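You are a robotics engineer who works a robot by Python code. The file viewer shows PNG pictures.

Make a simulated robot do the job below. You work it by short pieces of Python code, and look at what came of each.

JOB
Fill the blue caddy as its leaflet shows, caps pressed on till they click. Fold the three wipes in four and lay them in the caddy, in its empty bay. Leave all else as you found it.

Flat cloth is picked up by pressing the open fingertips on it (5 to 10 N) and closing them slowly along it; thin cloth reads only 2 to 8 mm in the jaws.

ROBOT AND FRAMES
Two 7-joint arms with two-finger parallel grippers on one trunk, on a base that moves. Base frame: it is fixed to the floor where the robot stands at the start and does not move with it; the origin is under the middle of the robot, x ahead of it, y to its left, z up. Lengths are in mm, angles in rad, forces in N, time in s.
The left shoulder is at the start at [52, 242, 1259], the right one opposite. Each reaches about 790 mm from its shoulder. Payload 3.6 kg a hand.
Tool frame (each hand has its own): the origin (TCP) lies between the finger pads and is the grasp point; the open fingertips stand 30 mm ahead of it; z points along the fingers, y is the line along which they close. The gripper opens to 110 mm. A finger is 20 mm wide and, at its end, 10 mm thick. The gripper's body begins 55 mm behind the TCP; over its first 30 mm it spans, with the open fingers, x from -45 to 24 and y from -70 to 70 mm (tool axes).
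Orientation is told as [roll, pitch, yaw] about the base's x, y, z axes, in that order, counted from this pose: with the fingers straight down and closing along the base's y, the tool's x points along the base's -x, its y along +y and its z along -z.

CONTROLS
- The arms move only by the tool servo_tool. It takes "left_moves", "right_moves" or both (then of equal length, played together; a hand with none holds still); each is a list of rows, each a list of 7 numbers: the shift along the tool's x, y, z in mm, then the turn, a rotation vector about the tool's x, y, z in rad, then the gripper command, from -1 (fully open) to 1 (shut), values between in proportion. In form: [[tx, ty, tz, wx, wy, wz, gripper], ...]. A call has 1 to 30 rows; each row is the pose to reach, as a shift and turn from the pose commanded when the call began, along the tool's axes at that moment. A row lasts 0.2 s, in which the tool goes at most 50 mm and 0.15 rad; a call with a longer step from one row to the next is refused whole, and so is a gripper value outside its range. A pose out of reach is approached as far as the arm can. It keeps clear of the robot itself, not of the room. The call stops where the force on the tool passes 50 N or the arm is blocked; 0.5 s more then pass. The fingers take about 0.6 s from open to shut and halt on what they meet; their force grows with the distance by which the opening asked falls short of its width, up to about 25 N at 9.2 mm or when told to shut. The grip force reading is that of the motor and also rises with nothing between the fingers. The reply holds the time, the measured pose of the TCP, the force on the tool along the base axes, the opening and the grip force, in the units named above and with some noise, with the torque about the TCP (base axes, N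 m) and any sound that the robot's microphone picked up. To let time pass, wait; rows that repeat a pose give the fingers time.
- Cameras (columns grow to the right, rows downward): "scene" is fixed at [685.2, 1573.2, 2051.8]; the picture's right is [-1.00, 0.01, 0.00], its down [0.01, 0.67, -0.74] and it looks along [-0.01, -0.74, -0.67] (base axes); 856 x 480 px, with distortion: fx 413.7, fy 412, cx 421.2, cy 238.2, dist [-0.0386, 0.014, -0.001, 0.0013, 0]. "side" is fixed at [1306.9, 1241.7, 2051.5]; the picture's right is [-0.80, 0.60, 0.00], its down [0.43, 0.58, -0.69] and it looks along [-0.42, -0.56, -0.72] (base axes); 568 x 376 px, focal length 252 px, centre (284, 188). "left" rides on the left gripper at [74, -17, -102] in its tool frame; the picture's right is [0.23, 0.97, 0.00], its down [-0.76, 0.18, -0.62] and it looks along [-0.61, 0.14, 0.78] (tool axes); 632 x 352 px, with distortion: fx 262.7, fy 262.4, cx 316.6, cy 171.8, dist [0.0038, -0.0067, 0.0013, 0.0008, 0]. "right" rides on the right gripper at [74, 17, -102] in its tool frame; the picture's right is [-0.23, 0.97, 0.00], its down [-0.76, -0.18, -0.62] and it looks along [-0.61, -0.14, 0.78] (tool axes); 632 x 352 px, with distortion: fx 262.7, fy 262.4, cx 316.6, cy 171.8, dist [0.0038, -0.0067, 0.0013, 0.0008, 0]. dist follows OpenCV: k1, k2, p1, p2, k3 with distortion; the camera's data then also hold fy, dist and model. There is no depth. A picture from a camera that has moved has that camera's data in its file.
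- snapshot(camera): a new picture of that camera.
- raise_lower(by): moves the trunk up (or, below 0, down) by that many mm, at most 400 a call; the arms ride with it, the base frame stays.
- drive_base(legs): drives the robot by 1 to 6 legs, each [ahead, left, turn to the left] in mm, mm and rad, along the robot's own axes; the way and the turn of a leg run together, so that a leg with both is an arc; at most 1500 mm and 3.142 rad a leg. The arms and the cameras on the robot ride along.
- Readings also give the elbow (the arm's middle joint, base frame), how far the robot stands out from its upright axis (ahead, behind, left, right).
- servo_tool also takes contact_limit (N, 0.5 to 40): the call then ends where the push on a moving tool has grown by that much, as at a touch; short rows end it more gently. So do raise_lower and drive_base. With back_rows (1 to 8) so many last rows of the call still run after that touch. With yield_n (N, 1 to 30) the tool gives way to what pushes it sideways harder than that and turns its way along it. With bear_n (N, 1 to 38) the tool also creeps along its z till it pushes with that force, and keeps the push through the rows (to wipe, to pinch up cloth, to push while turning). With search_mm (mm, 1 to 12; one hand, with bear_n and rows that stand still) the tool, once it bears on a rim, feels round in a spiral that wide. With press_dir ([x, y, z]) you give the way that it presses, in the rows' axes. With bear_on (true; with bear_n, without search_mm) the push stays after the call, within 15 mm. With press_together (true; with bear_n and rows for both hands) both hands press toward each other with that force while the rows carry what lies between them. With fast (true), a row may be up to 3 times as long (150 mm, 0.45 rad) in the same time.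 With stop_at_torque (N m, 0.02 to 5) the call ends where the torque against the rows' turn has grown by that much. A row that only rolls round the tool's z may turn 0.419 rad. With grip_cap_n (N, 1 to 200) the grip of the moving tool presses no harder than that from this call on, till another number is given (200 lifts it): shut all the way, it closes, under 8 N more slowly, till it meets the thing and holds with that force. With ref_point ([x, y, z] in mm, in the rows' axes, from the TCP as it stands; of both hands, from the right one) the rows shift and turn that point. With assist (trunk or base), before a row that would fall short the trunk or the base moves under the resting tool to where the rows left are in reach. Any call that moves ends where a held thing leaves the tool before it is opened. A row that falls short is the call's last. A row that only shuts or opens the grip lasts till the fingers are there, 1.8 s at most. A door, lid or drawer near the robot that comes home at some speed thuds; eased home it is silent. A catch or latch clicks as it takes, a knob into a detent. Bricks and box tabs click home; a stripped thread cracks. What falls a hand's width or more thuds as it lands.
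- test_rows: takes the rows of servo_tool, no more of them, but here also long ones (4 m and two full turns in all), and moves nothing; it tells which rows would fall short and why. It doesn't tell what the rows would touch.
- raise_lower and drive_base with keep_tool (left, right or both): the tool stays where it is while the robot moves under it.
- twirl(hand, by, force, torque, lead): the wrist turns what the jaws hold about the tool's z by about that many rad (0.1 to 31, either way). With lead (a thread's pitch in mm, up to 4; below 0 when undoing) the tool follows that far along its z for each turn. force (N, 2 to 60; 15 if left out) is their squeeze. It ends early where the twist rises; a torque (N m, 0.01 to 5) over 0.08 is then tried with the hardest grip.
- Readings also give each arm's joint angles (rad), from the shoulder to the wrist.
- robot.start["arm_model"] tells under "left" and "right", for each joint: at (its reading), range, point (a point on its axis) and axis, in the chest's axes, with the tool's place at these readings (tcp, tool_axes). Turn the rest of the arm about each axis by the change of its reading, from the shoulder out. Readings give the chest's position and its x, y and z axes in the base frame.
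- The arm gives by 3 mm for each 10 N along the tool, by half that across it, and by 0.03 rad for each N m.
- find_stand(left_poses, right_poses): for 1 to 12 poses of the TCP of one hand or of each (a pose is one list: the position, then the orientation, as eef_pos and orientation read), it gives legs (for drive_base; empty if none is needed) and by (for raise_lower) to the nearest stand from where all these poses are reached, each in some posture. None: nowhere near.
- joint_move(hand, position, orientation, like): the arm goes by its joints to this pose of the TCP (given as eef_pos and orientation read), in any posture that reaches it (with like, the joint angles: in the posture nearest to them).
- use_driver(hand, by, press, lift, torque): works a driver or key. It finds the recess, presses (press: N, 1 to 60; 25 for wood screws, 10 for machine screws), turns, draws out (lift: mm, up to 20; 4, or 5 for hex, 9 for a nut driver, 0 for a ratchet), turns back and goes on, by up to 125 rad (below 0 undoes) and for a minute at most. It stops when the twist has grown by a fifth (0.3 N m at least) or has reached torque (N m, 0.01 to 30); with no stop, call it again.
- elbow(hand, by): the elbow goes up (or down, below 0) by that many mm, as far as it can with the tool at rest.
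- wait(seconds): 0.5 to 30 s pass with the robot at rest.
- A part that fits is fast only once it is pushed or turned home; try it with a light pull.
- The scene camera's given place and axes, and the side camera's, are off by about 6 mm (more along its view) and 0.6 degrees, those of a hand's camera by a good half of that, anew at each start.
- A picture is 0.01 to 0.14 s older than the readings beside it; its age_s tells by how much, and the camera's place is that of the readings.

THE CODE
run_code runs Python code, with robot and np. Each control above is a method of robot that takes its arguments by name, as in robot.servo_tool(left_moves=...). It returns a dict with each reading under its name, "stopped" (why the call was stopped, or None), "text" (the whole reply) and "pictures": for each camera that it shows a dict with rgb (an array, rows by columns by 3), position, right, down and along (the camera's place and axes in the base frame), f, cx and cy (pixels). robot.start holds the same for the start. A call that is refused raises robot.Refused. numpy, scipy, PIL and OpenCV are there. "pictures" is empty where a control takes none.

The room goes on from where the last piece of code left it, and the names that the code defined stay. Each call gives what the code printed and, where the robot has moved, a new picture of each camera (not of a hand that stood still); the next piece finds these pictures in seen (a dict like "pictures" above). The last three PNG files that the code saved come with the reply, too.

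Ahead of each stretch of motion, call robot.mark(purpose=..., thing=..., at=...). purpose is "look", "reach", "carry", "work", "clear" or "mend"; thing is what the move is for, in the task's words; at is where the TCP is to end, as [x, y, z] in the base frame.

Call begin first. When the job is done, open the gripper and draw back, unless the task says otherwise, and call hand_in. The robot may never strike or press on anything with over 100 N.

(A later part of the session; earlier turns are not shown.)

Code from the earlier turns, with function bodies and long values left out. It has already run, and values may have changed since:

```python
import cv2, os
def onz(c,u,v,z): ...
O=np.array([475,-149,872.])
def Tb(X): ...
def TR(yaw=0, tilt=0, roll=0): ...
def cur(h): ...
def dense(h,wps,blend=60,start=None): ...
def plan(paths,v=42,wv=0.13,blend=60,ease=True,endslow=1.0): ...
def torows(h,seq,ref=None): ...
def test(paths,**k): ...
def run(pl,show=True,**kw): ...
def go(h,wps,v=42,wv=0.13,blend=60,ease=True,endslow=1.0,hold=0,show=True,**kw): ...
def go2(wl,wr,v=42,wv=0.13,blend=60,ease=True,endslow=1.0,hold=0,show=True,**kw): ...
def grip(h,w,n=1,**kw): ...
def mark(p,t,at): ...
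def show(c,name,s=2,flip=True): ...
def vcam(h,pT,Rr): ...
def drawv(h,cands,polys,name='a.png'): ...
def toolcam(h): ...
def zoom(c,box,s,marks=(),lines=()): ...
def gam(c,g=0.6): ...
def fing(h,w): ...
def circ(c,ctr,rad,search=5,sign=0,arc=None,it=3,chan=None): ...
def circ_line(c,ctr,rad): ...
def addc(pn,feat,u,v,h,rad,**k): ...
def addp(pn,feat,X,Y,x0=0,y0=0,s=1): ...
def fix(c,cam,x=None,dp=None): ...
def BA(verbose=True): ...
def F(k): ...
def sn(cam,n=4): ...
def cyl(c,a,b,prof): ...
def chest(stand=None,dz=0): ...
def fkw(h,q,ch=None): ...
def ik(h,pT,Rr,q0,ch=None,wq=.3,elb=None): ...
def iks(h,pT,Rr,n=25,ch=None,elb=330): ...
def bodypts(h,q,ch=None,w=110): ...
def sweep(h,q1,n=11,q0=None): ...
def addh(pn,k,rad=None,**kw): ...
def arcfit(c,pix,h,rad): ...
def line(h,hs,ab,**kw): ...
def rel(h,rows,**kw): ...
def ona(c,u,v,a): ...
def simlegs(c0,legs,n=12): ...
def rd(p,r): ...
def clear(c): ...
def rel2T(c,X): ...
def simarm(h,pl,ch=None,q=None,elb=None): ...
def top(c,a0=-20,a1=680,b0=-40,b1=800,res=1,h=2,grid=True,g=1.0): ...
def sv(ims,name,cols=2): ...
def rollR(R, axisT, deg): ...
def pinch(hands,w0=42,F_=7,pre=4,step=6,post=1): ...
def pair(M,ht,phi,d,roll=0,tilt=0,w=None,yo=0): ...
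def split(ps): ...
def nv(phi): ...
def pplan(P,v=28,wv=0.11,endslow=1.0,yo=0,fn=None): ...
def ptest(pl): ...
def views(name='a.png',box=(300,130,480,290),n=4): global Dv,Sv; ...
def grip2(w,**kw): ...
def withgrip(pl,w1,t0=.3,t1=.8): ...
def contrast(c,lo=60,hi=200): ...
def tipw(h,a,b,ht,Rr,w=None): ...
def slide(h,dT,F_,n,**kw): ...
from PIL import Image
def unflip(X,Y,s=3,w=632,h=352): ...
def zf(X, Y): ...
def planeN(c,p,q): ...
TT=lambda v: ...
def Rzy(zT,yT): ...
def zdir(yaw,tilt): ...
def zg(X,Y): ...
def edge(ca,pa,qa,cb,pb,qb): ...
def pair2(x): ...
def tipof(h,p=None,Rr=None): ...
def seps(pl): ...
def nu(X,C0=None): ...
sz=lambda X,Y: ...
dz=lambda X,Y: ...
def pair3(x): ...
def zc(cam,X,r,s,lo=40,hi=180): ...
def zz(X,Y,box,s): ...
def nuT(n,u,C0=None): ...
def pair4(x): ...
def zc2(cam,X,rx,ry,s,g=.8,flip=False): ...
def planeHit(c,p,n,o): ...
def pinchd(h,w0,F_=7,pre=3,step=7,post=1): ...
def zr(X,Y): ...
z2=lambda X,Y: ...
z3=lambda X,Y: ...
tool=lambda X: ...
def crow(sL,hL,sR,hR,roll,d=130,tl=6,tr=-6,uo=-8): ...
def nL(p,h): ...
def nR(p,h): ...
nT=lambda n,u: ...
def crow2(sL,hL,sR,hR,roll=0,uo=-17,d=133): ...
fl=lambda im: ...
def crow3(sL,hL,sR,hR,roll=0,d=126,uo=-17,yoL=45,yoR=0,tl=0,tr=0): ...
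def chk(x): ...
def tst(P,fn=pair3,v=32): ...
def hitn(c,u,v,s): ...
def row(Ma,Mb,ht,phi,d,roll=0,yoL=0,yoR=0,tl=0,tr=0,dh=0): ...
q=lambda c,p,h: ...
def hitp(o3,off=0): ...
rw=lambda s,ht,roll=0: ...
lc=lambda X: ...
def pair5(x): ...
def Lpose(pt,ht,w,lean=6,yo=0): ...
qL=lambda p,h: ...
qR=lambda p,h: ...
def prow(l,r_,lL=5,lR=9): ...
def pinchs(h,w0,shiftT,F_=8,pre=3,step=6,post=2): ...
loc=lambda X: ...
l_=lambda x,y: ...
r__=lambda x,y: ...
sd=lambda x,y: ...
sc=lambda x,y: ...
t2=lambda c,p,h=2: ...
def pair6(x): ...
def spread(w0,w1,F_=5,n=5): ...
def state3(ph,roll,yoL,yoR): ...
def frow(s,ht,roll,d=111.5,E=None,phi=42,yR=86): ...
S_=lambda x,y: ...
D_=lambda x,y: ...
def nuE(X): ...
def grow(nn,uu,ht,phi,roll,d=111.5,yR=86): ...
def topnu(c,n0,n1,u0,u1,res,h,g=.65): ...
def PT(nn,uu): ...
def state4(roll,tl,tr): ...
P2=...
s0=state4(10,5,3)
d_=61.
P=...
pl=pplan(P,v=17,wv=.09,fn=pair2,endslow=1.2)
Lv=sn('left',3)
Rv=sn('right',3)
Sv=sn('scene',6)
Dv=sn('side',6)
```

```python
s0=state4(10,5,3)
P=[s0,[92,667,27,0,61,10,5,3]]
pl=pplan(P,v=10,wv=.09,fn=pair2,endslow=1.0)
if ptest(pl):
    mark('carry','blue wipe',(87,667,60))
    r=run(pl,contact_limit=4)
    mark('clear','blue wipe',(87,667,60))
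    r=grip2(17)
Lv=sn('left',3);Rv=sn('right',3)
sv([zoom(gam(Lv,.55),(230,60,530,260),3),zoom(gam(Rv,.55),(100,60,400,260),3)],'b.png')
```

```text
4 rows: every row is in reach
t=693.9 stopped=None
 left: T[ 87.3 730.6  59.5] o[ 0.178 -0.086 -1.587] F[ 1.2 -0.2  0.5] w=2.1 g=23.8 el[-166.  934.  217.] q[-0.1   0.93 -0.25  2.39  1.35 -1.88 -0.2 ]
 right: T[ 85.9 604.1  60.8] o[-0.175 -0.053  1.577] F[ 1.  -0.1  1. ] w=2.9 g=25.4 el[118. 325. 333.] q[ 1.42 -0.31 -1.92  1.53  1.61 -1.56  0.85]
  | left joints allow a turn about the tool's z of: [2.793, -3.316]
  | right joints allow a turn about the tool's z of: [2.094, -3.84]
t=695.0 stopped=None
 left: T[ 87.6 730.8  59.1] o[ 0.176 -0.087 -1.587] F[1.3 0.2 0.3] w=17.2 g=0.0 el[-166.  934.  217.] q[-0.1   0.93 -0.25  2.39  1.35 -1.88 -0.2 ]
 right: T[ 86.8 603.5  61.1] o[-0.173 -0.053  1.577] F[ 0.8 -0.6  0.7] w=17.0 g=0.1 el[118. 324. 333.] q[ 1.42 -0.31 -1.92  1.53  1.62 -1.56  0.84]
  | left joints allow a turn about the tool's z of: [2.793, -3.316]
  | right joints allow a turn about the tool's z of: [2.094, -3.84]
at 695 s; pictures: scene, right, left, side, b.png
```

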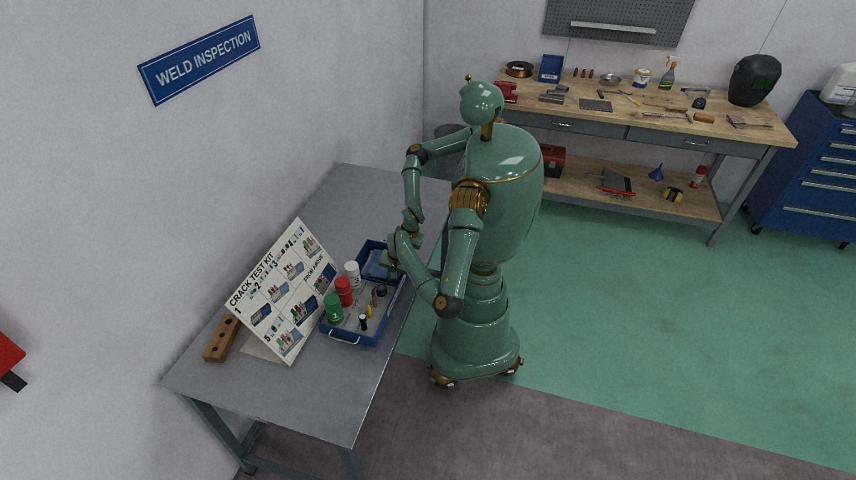

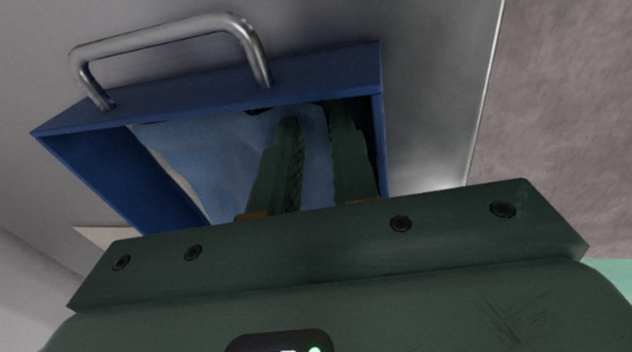

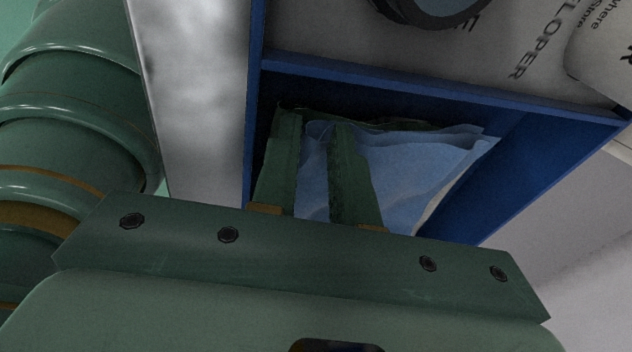

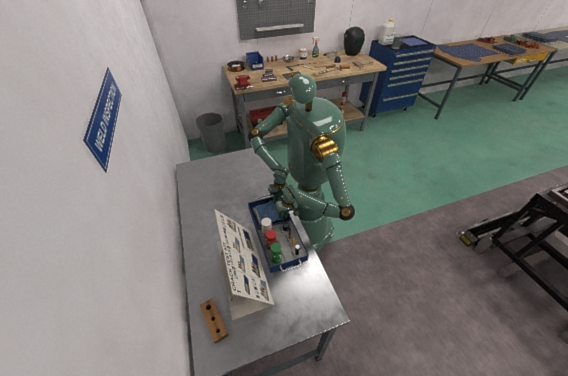

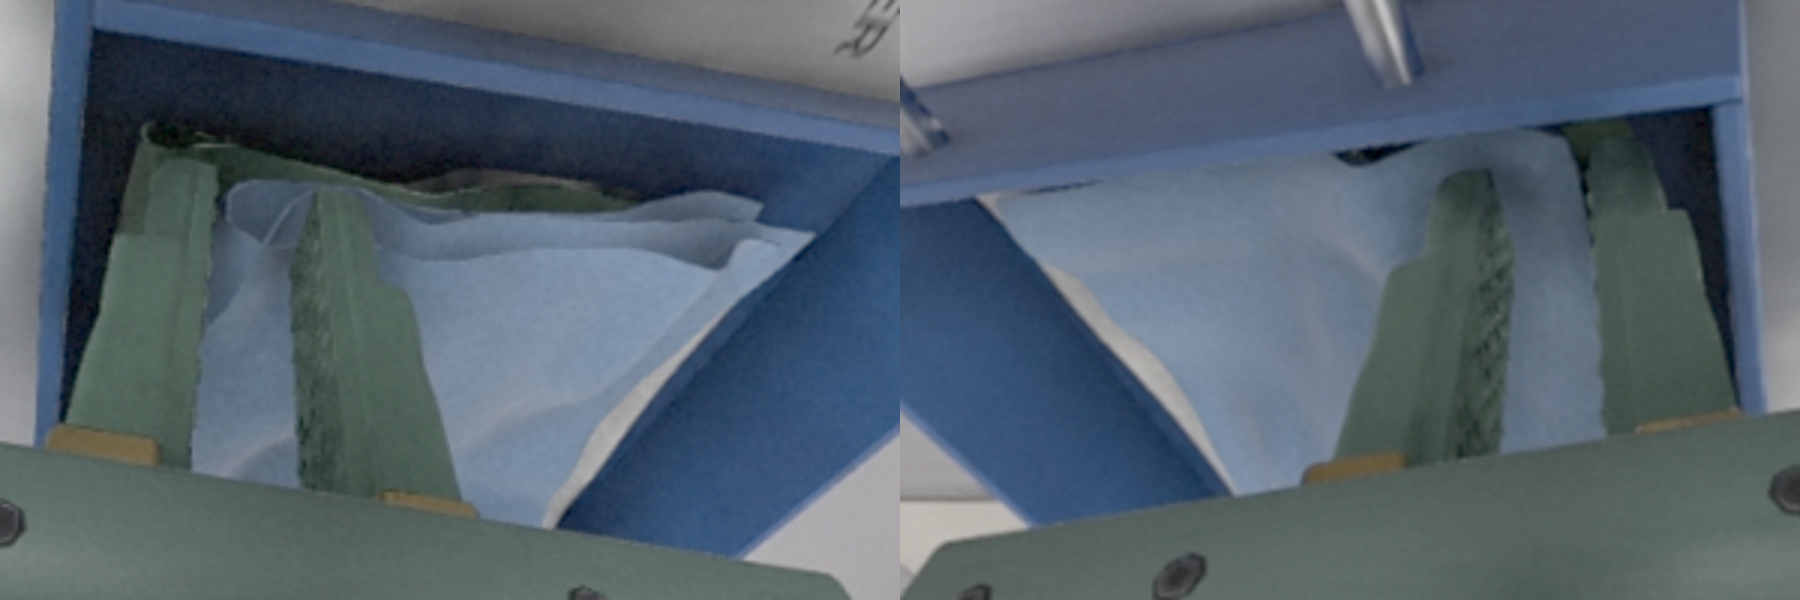

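```python
s0=state4(10,5,3)
P=[s0,[88,667,62,0,62,9,5,3],[105,662,120,0,78,4,6,6],[125,655,165,0,100,0,8,10]]
pl=withgrip(pplan(P,v=24,wv=.09,fn=pair2,endslow=1.0),60,.35,1.0)
if ptest(pl):
    mark('clear','blue wipe',(125,655,198))
    r=run(pl)
Lv=sn('left',5);Rv=sn('right',5)
sv([zoom(gam(Lv,.65),(160,20,480,260),3),zoom(gam(Rv,.65),(140,20,460,260),3)],'b.png')
Sv=sn('scene',6);Dv=sn('side',6)
sv([zoom(gam(Sv,.7),(340,215,430,305),10),zoom(gam(Dv,.7),(235,180,300,245),13)],'c.png')
```

```text
9 rows: every row is in reach
t=697.3 stopped=None
 left: T[125.  759.2 198.6] o[-0.002 -0.141 -1.572] F[ 0.5 -0.2  0.2] w=60.3 g=0.1 el[-81. 974. 311.] q[ 0.52  1.2  -0.36  2.3   2.24 -2.18  0.06]
 right: T[125.6 551.1 199.3] o[ 0.    -0.171  1.568] F[0.4 0.1 0.9] w=59.6 g=0.1 el[153. 231. 402.] q[ 1.64  0.   -1.62  1.77  1.99 -1.62  0.68]
  | left joints allow a turn about the tool's z of: [3.491, -3.142]
  | right joints allow a turn about the tool's z of: [3.142, -4.189]
at 697 s; pictures: scene, right, left, side, b.png, c.png
```

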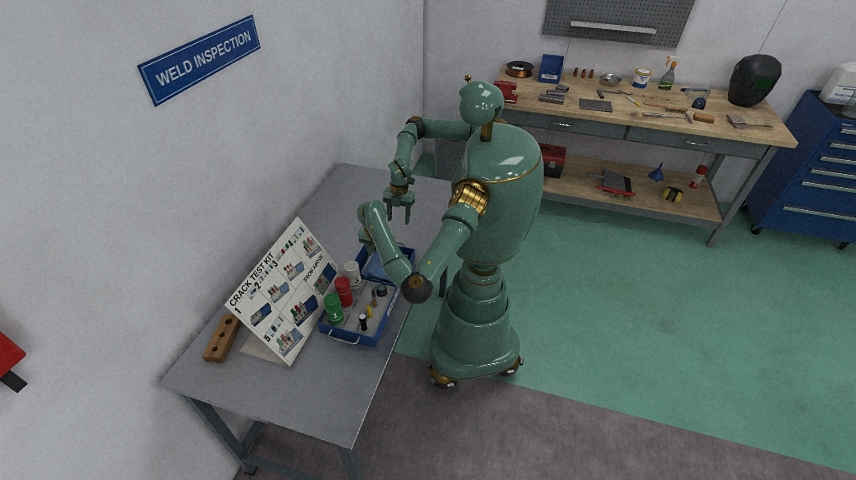

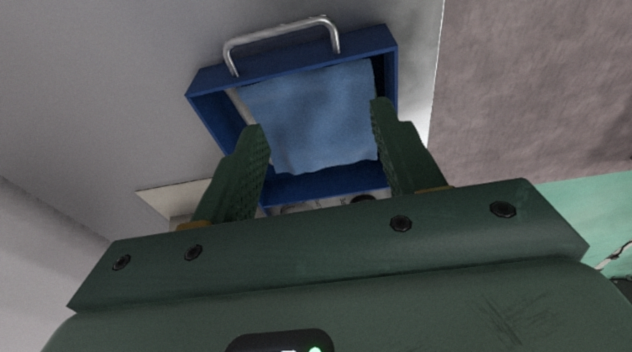

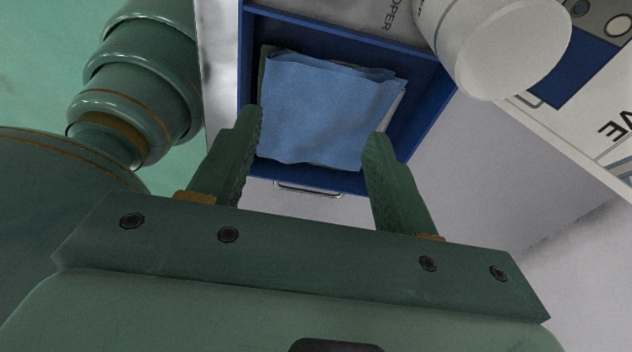

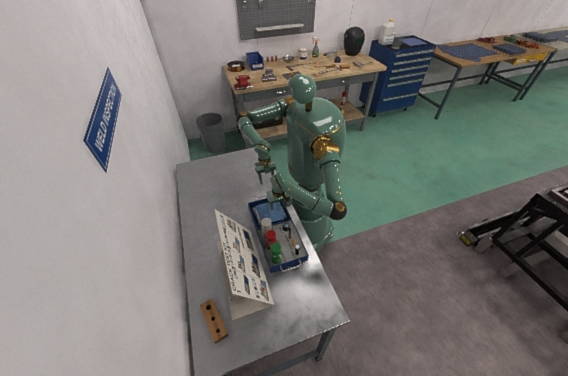

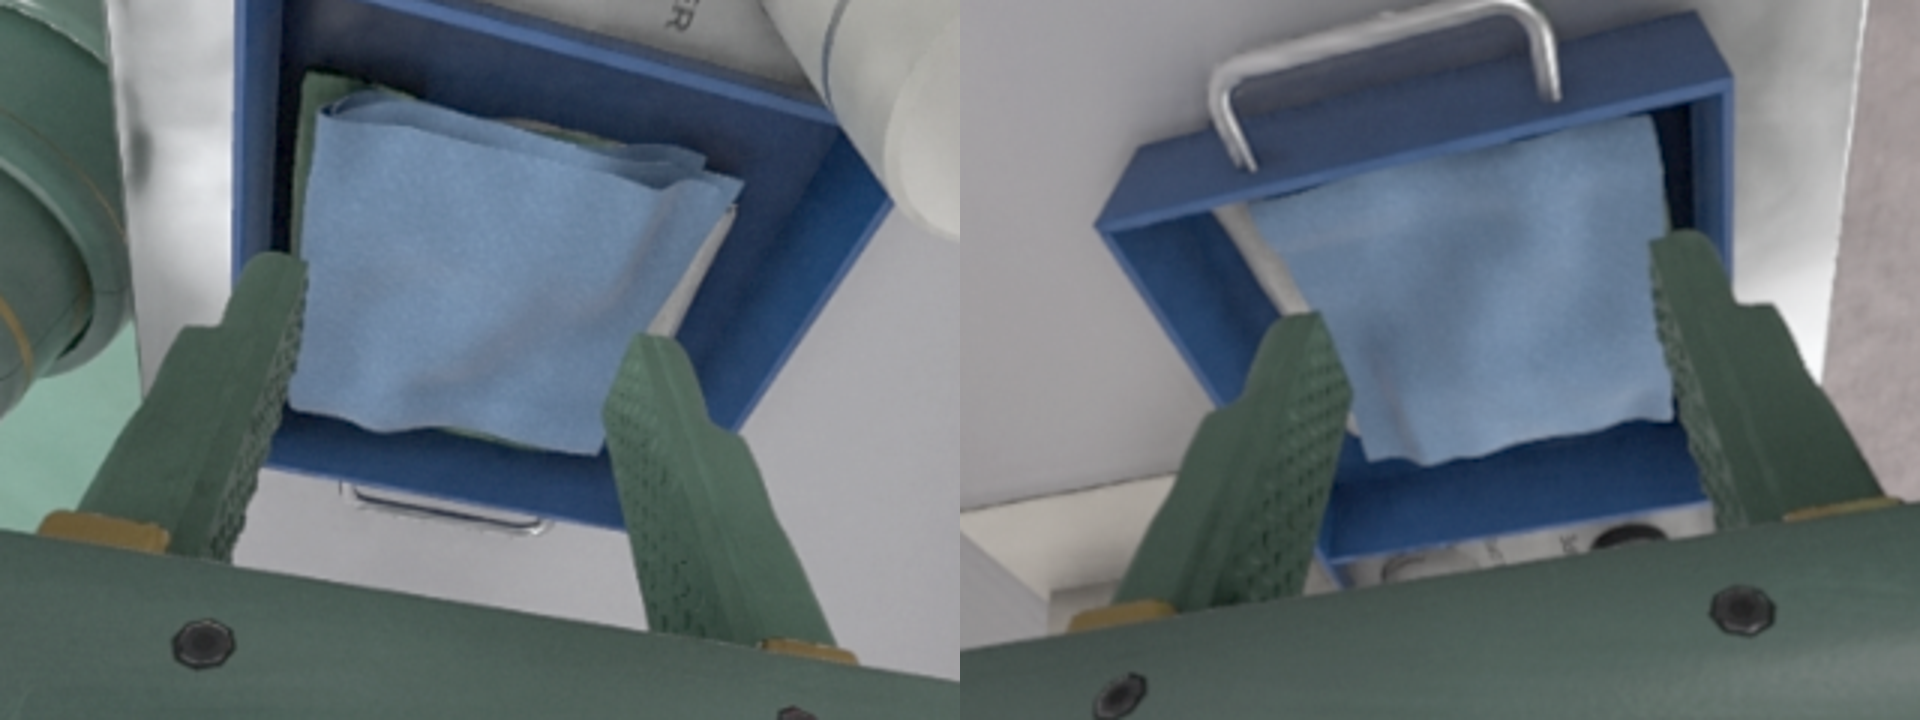

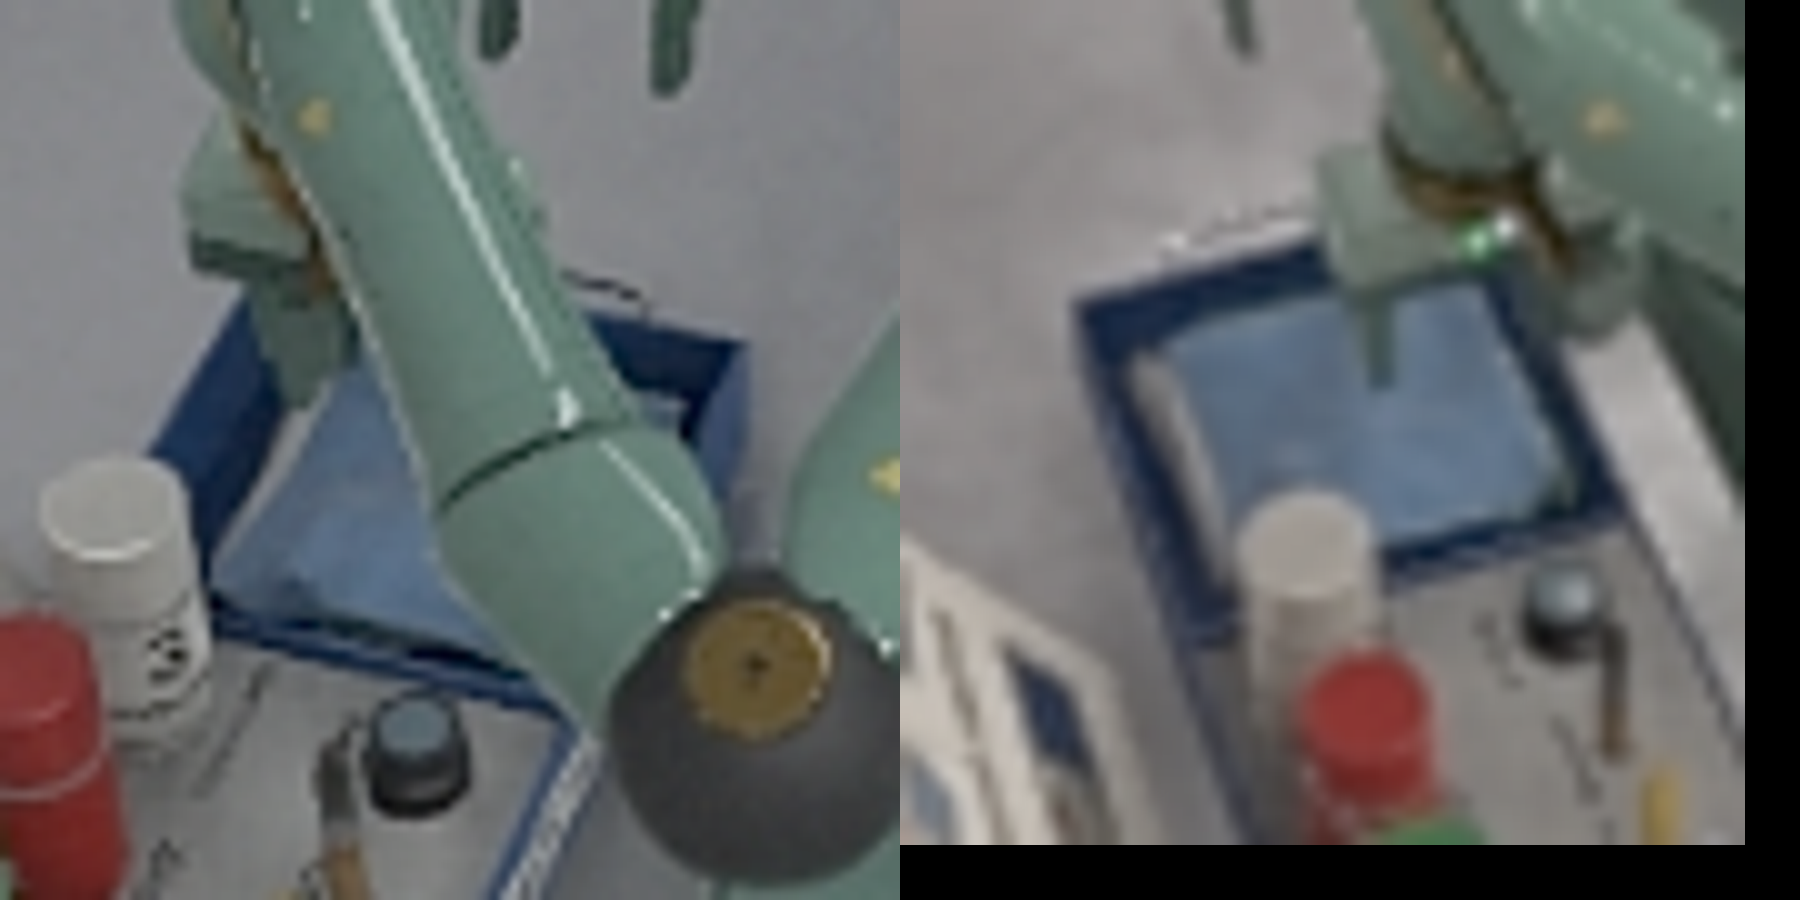

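```python
wl=[tipw('left',125,735,225,TR(-88,8),85),tipw('left',120,610,290,TR(-75,12),110)]
wr=[tipw('right',125,520,215,TR(88,10),85),tipw('right',120,320,270,TR(75,12),110)]
pl=plan({'left':wl,'right':wr},v=36,wv=.1,blend=50)
if ptest(pl):
    mark('clear','blue caddy',(118,616,322))
    r=run(pl)
Sv=sn('scene',10);Dv=sn('side',10)
sv([zoom(gam(Sv,.75),(190,150,460,400),7)],'a.png')
sv([zoom(gam(Dv,.75),(170,140,360,360),7)],'b.png')
```

```text
9 rows: every row is in reach
t=699.6 stopped=None
 left: T[117.6 615.  322.3] o[ 0.005 -0.21  -1.31 ] F[1.3 0.6 0.3] w=108.1 g=0.1 el[ 62. 908. 378.] q[ 1.43  0.86 -0.91  2.36  2.6  -2.28  1.02]
 right: T[117.9 314.1 303.3] o[ 0.002 -0.211  1.313] F[0.4 0.  0.9] w=108.6 g=0.1 el[ 63. -10. 465.] q[ 1.88  0.84 -1.51  2.34  2.32 -1.71  0.72]
  | left joints allow a turn about the tool's z of: [4.363, -2.967]
  | right joints allow a turn about the tool's z of: [3.142, -4.538]
at 700 s; pictures: scene, right, left, side, a.png, b.png
```

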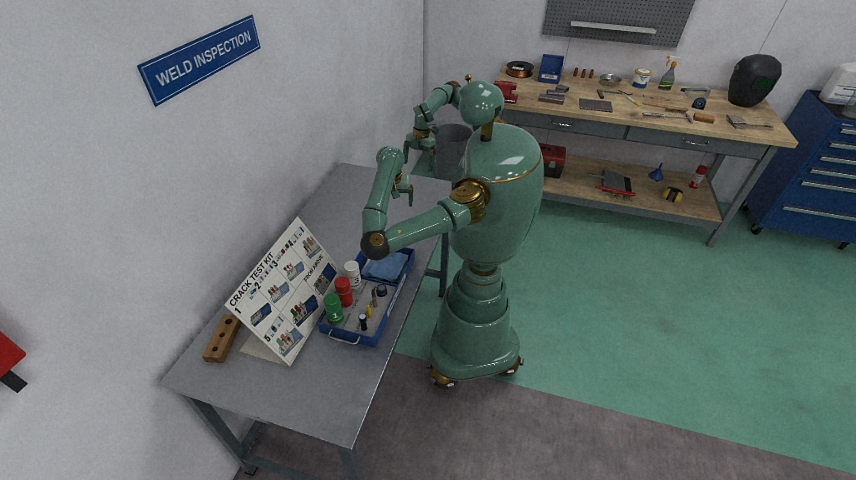

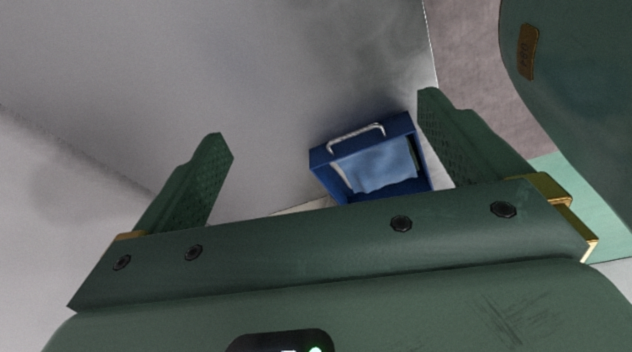

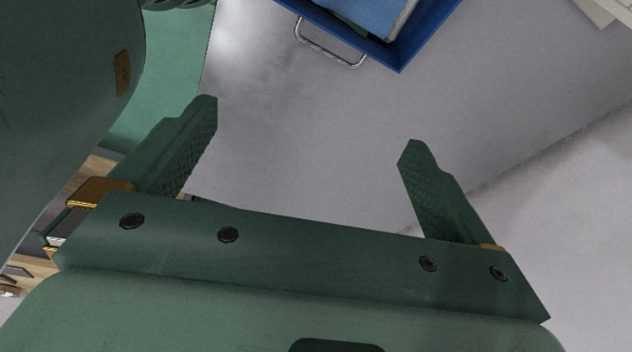

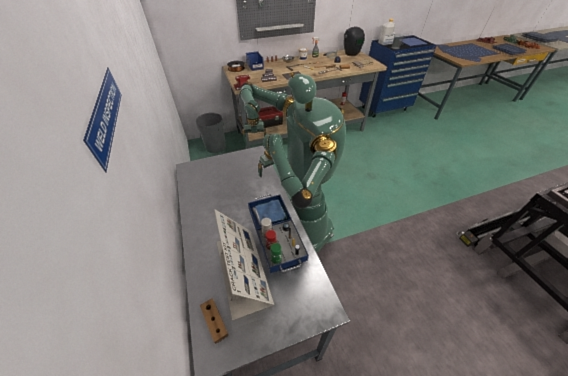

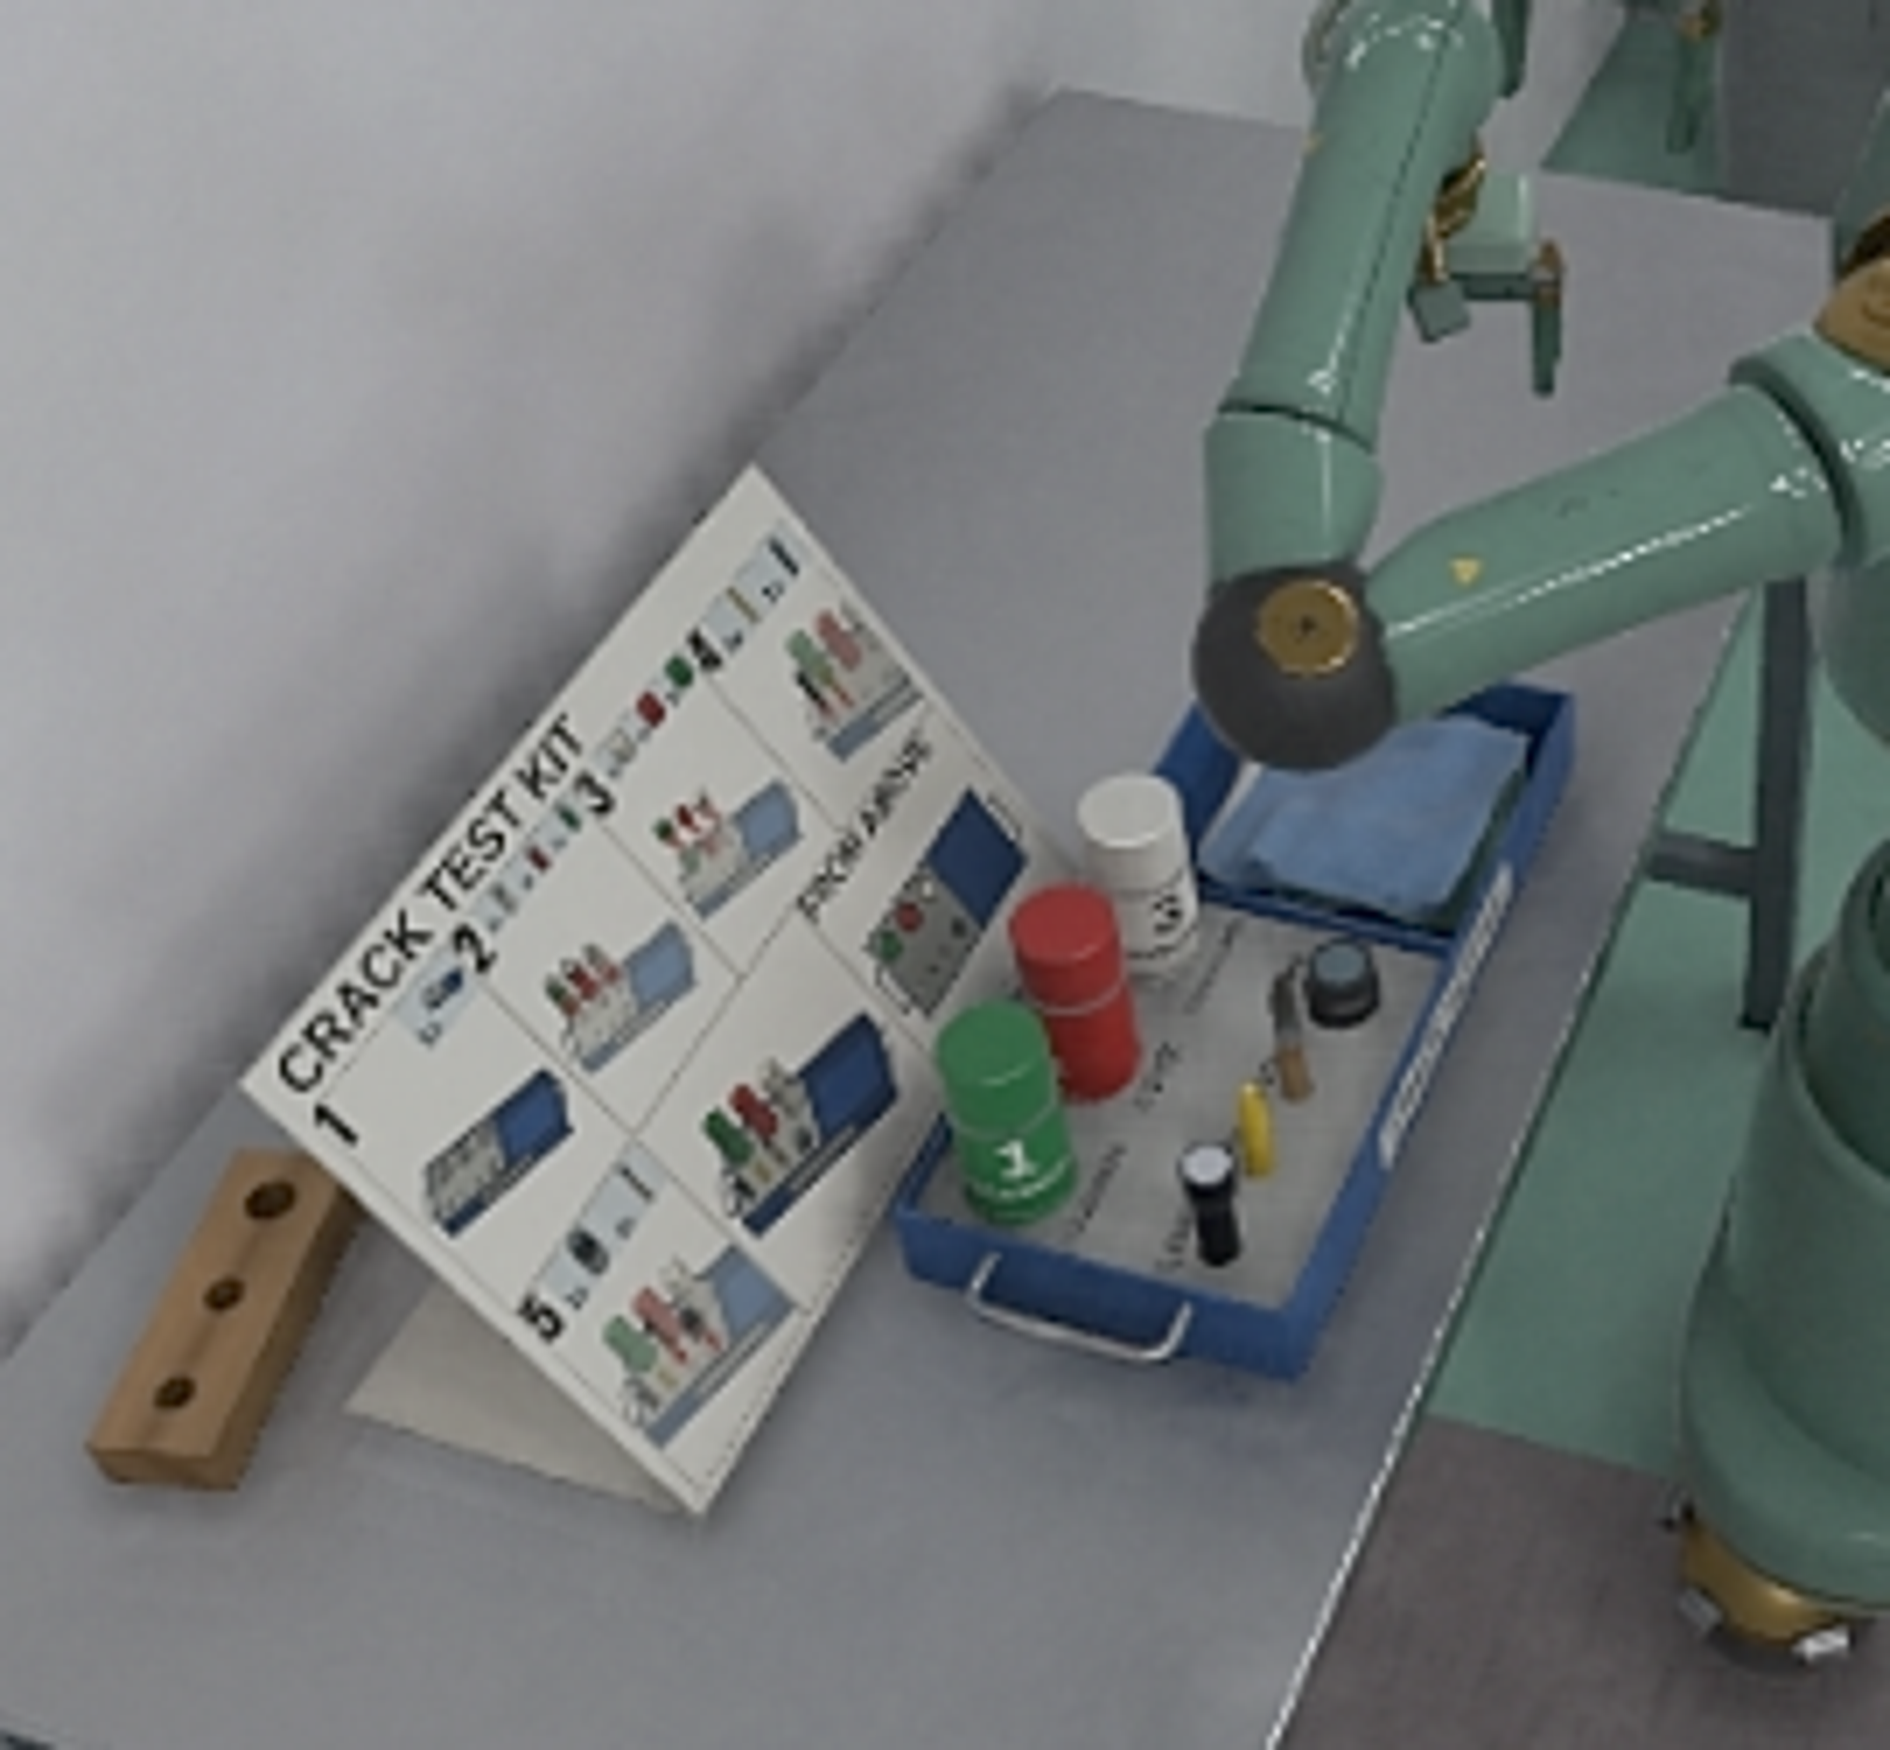

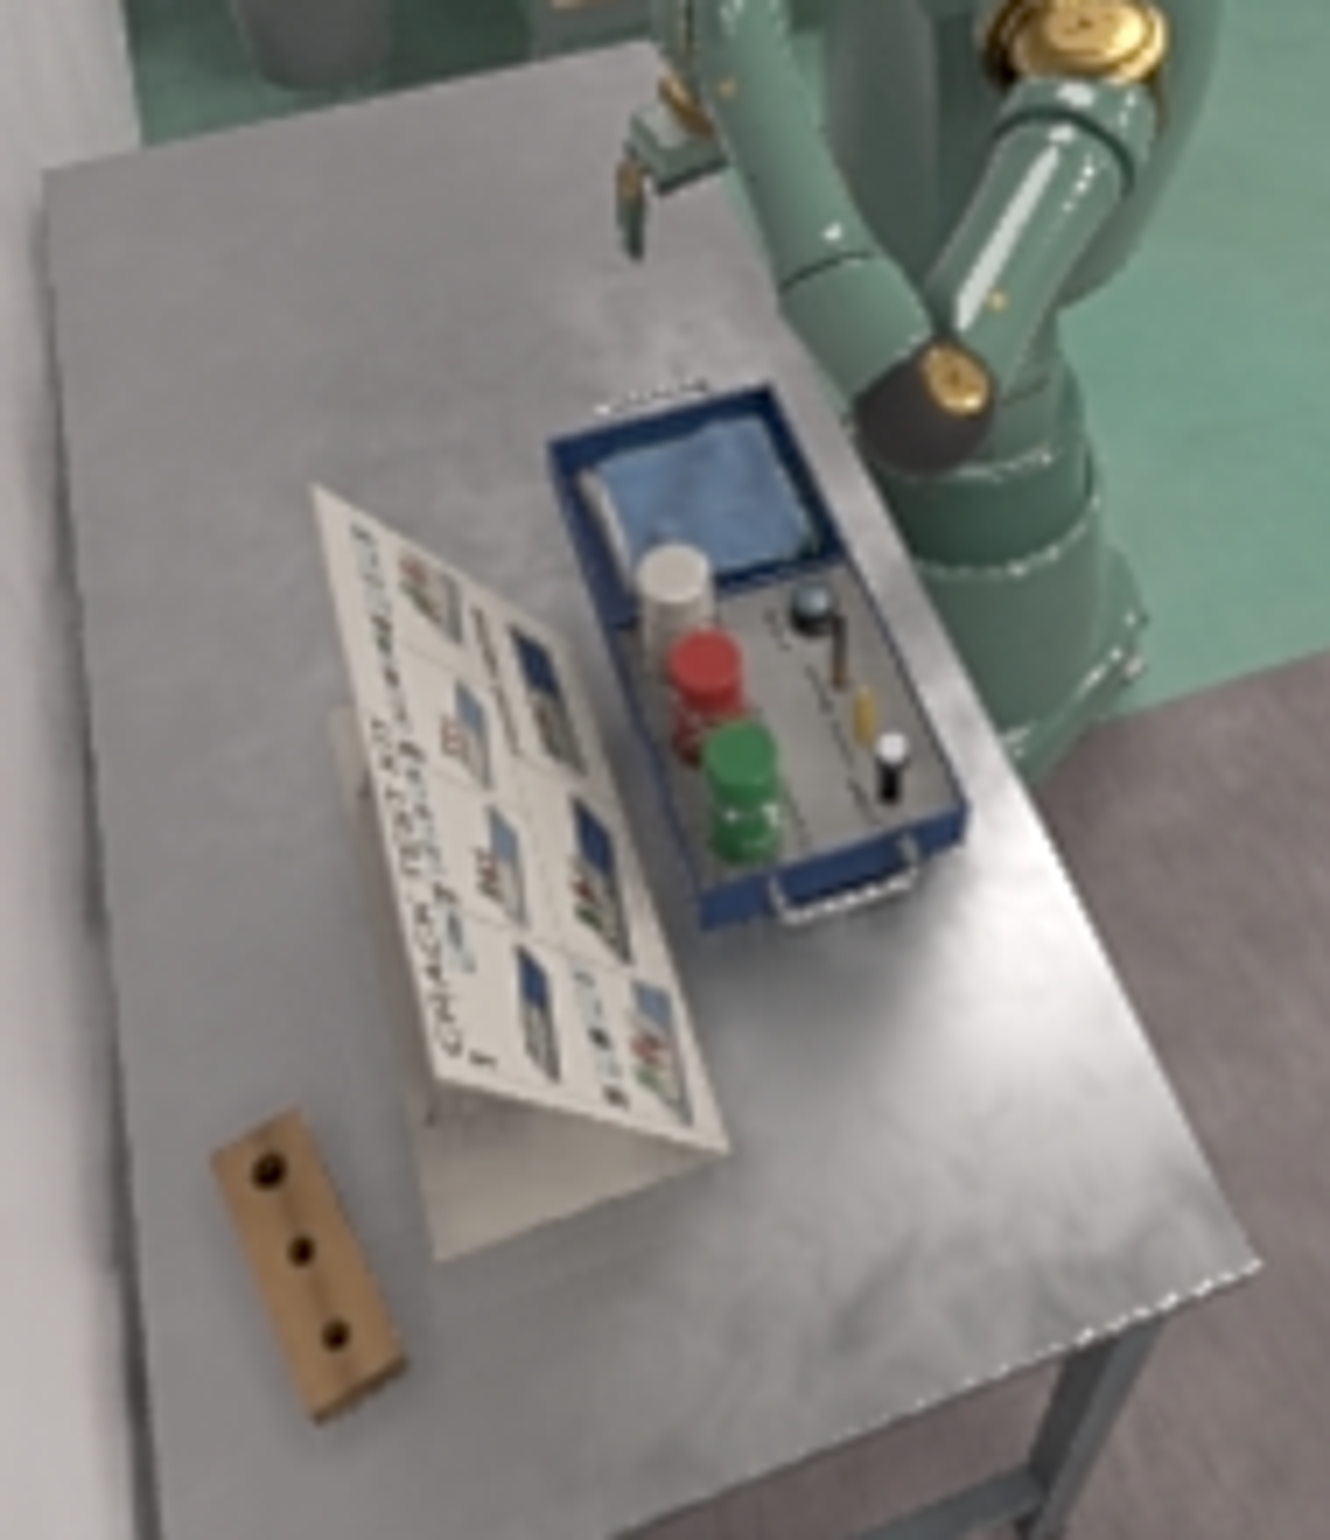

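```python
S0=robot.start['pictures']['scene'];bx=(160,140,460,400)
sv([zoom(S0,bx,3),zoom(Sv,bx,3)],'a.png')
d=np.abs(cv2.GaussianBlur(S0['rgb'].astype(np.float32),(0,0),1)-cv2.GaussianBlur(Sv['rgb'].astype(np.float32),(0,0),1)).max(2)
Image.fromarray(np.clip(d*4,0,255).astype(np.uint8)).resize((1712,960)).save('b.png')
```

```text
at 700 s; pictures: a.png, b.png
```

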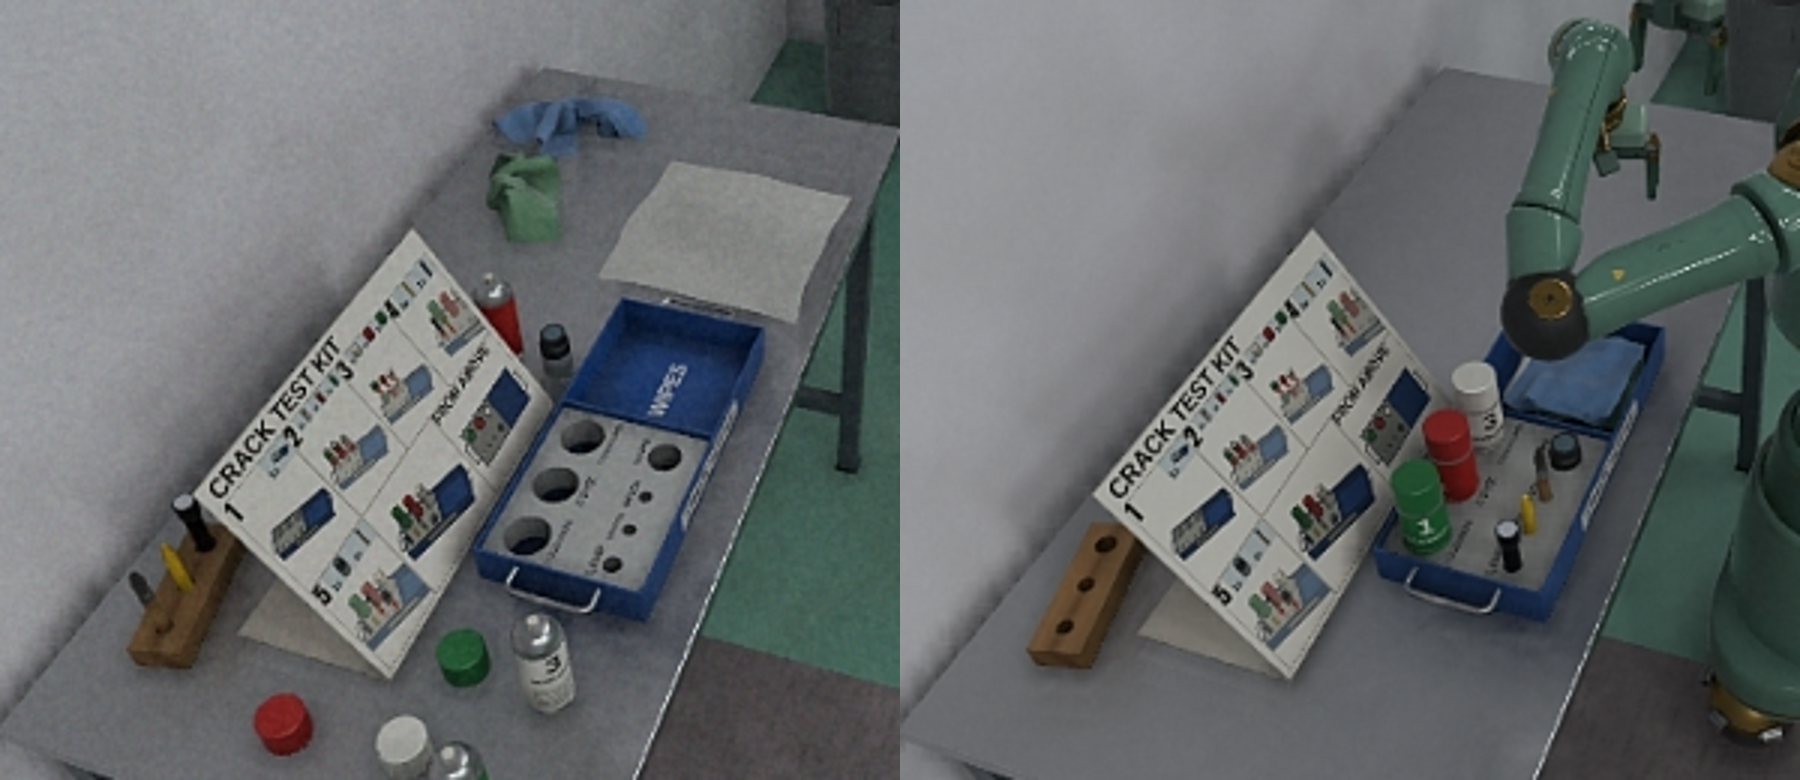

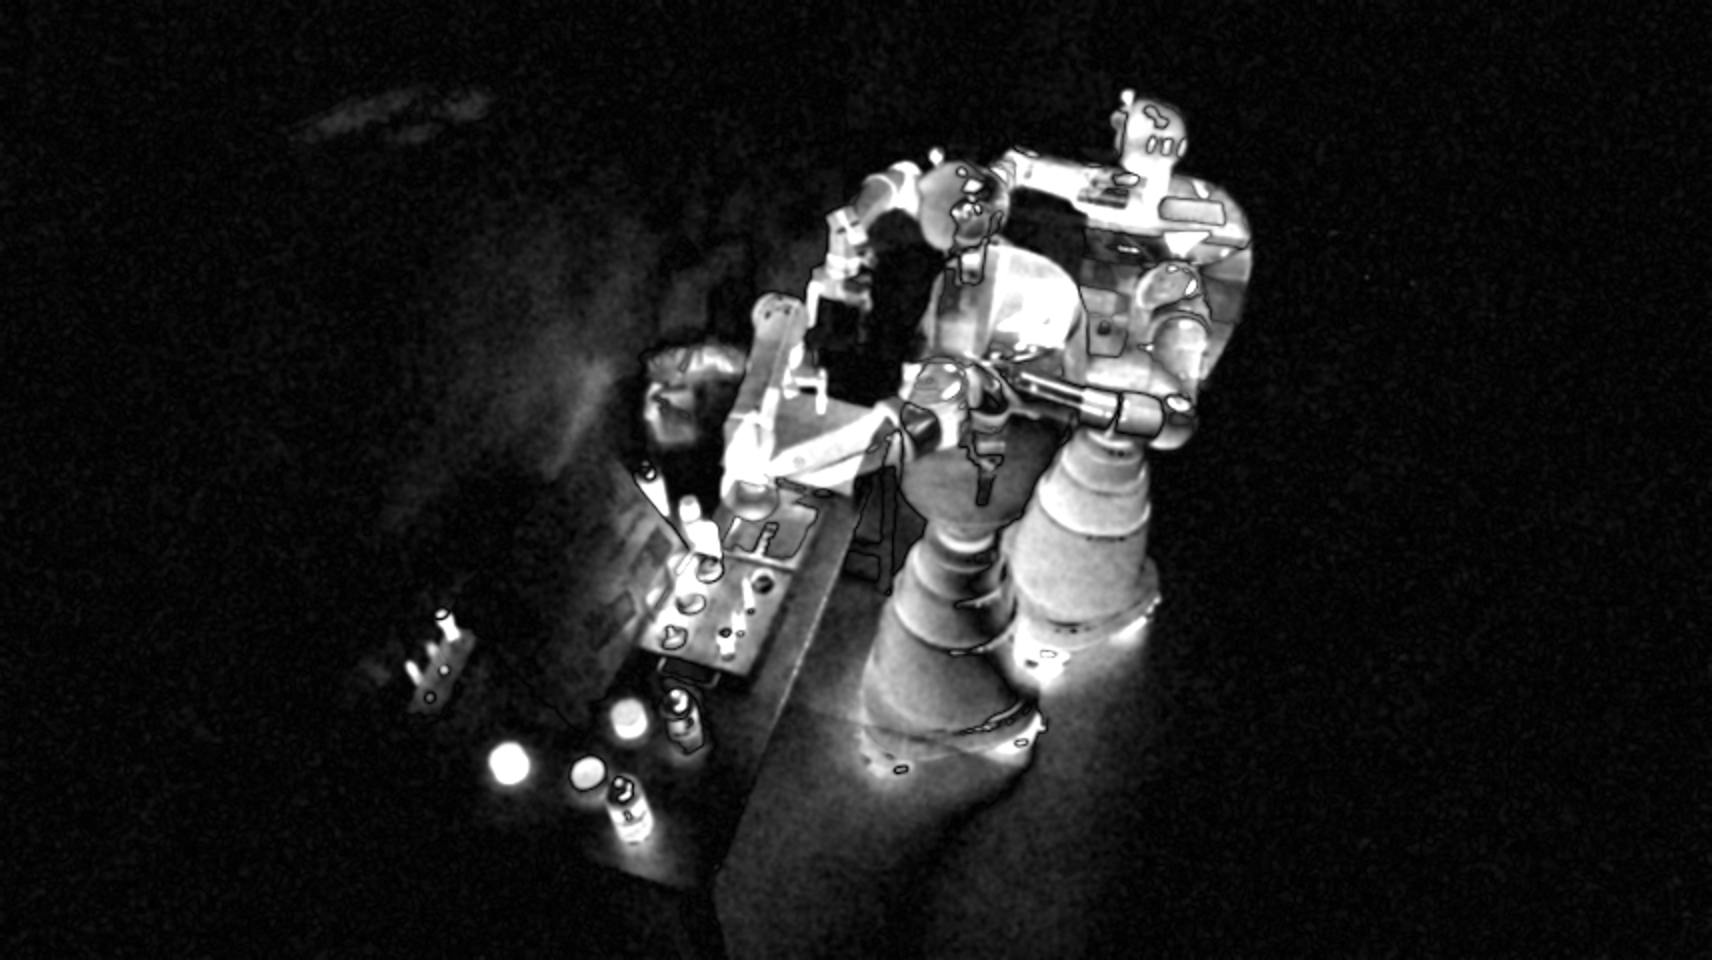

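Request:
hand_in()

```text
Handed in.
```

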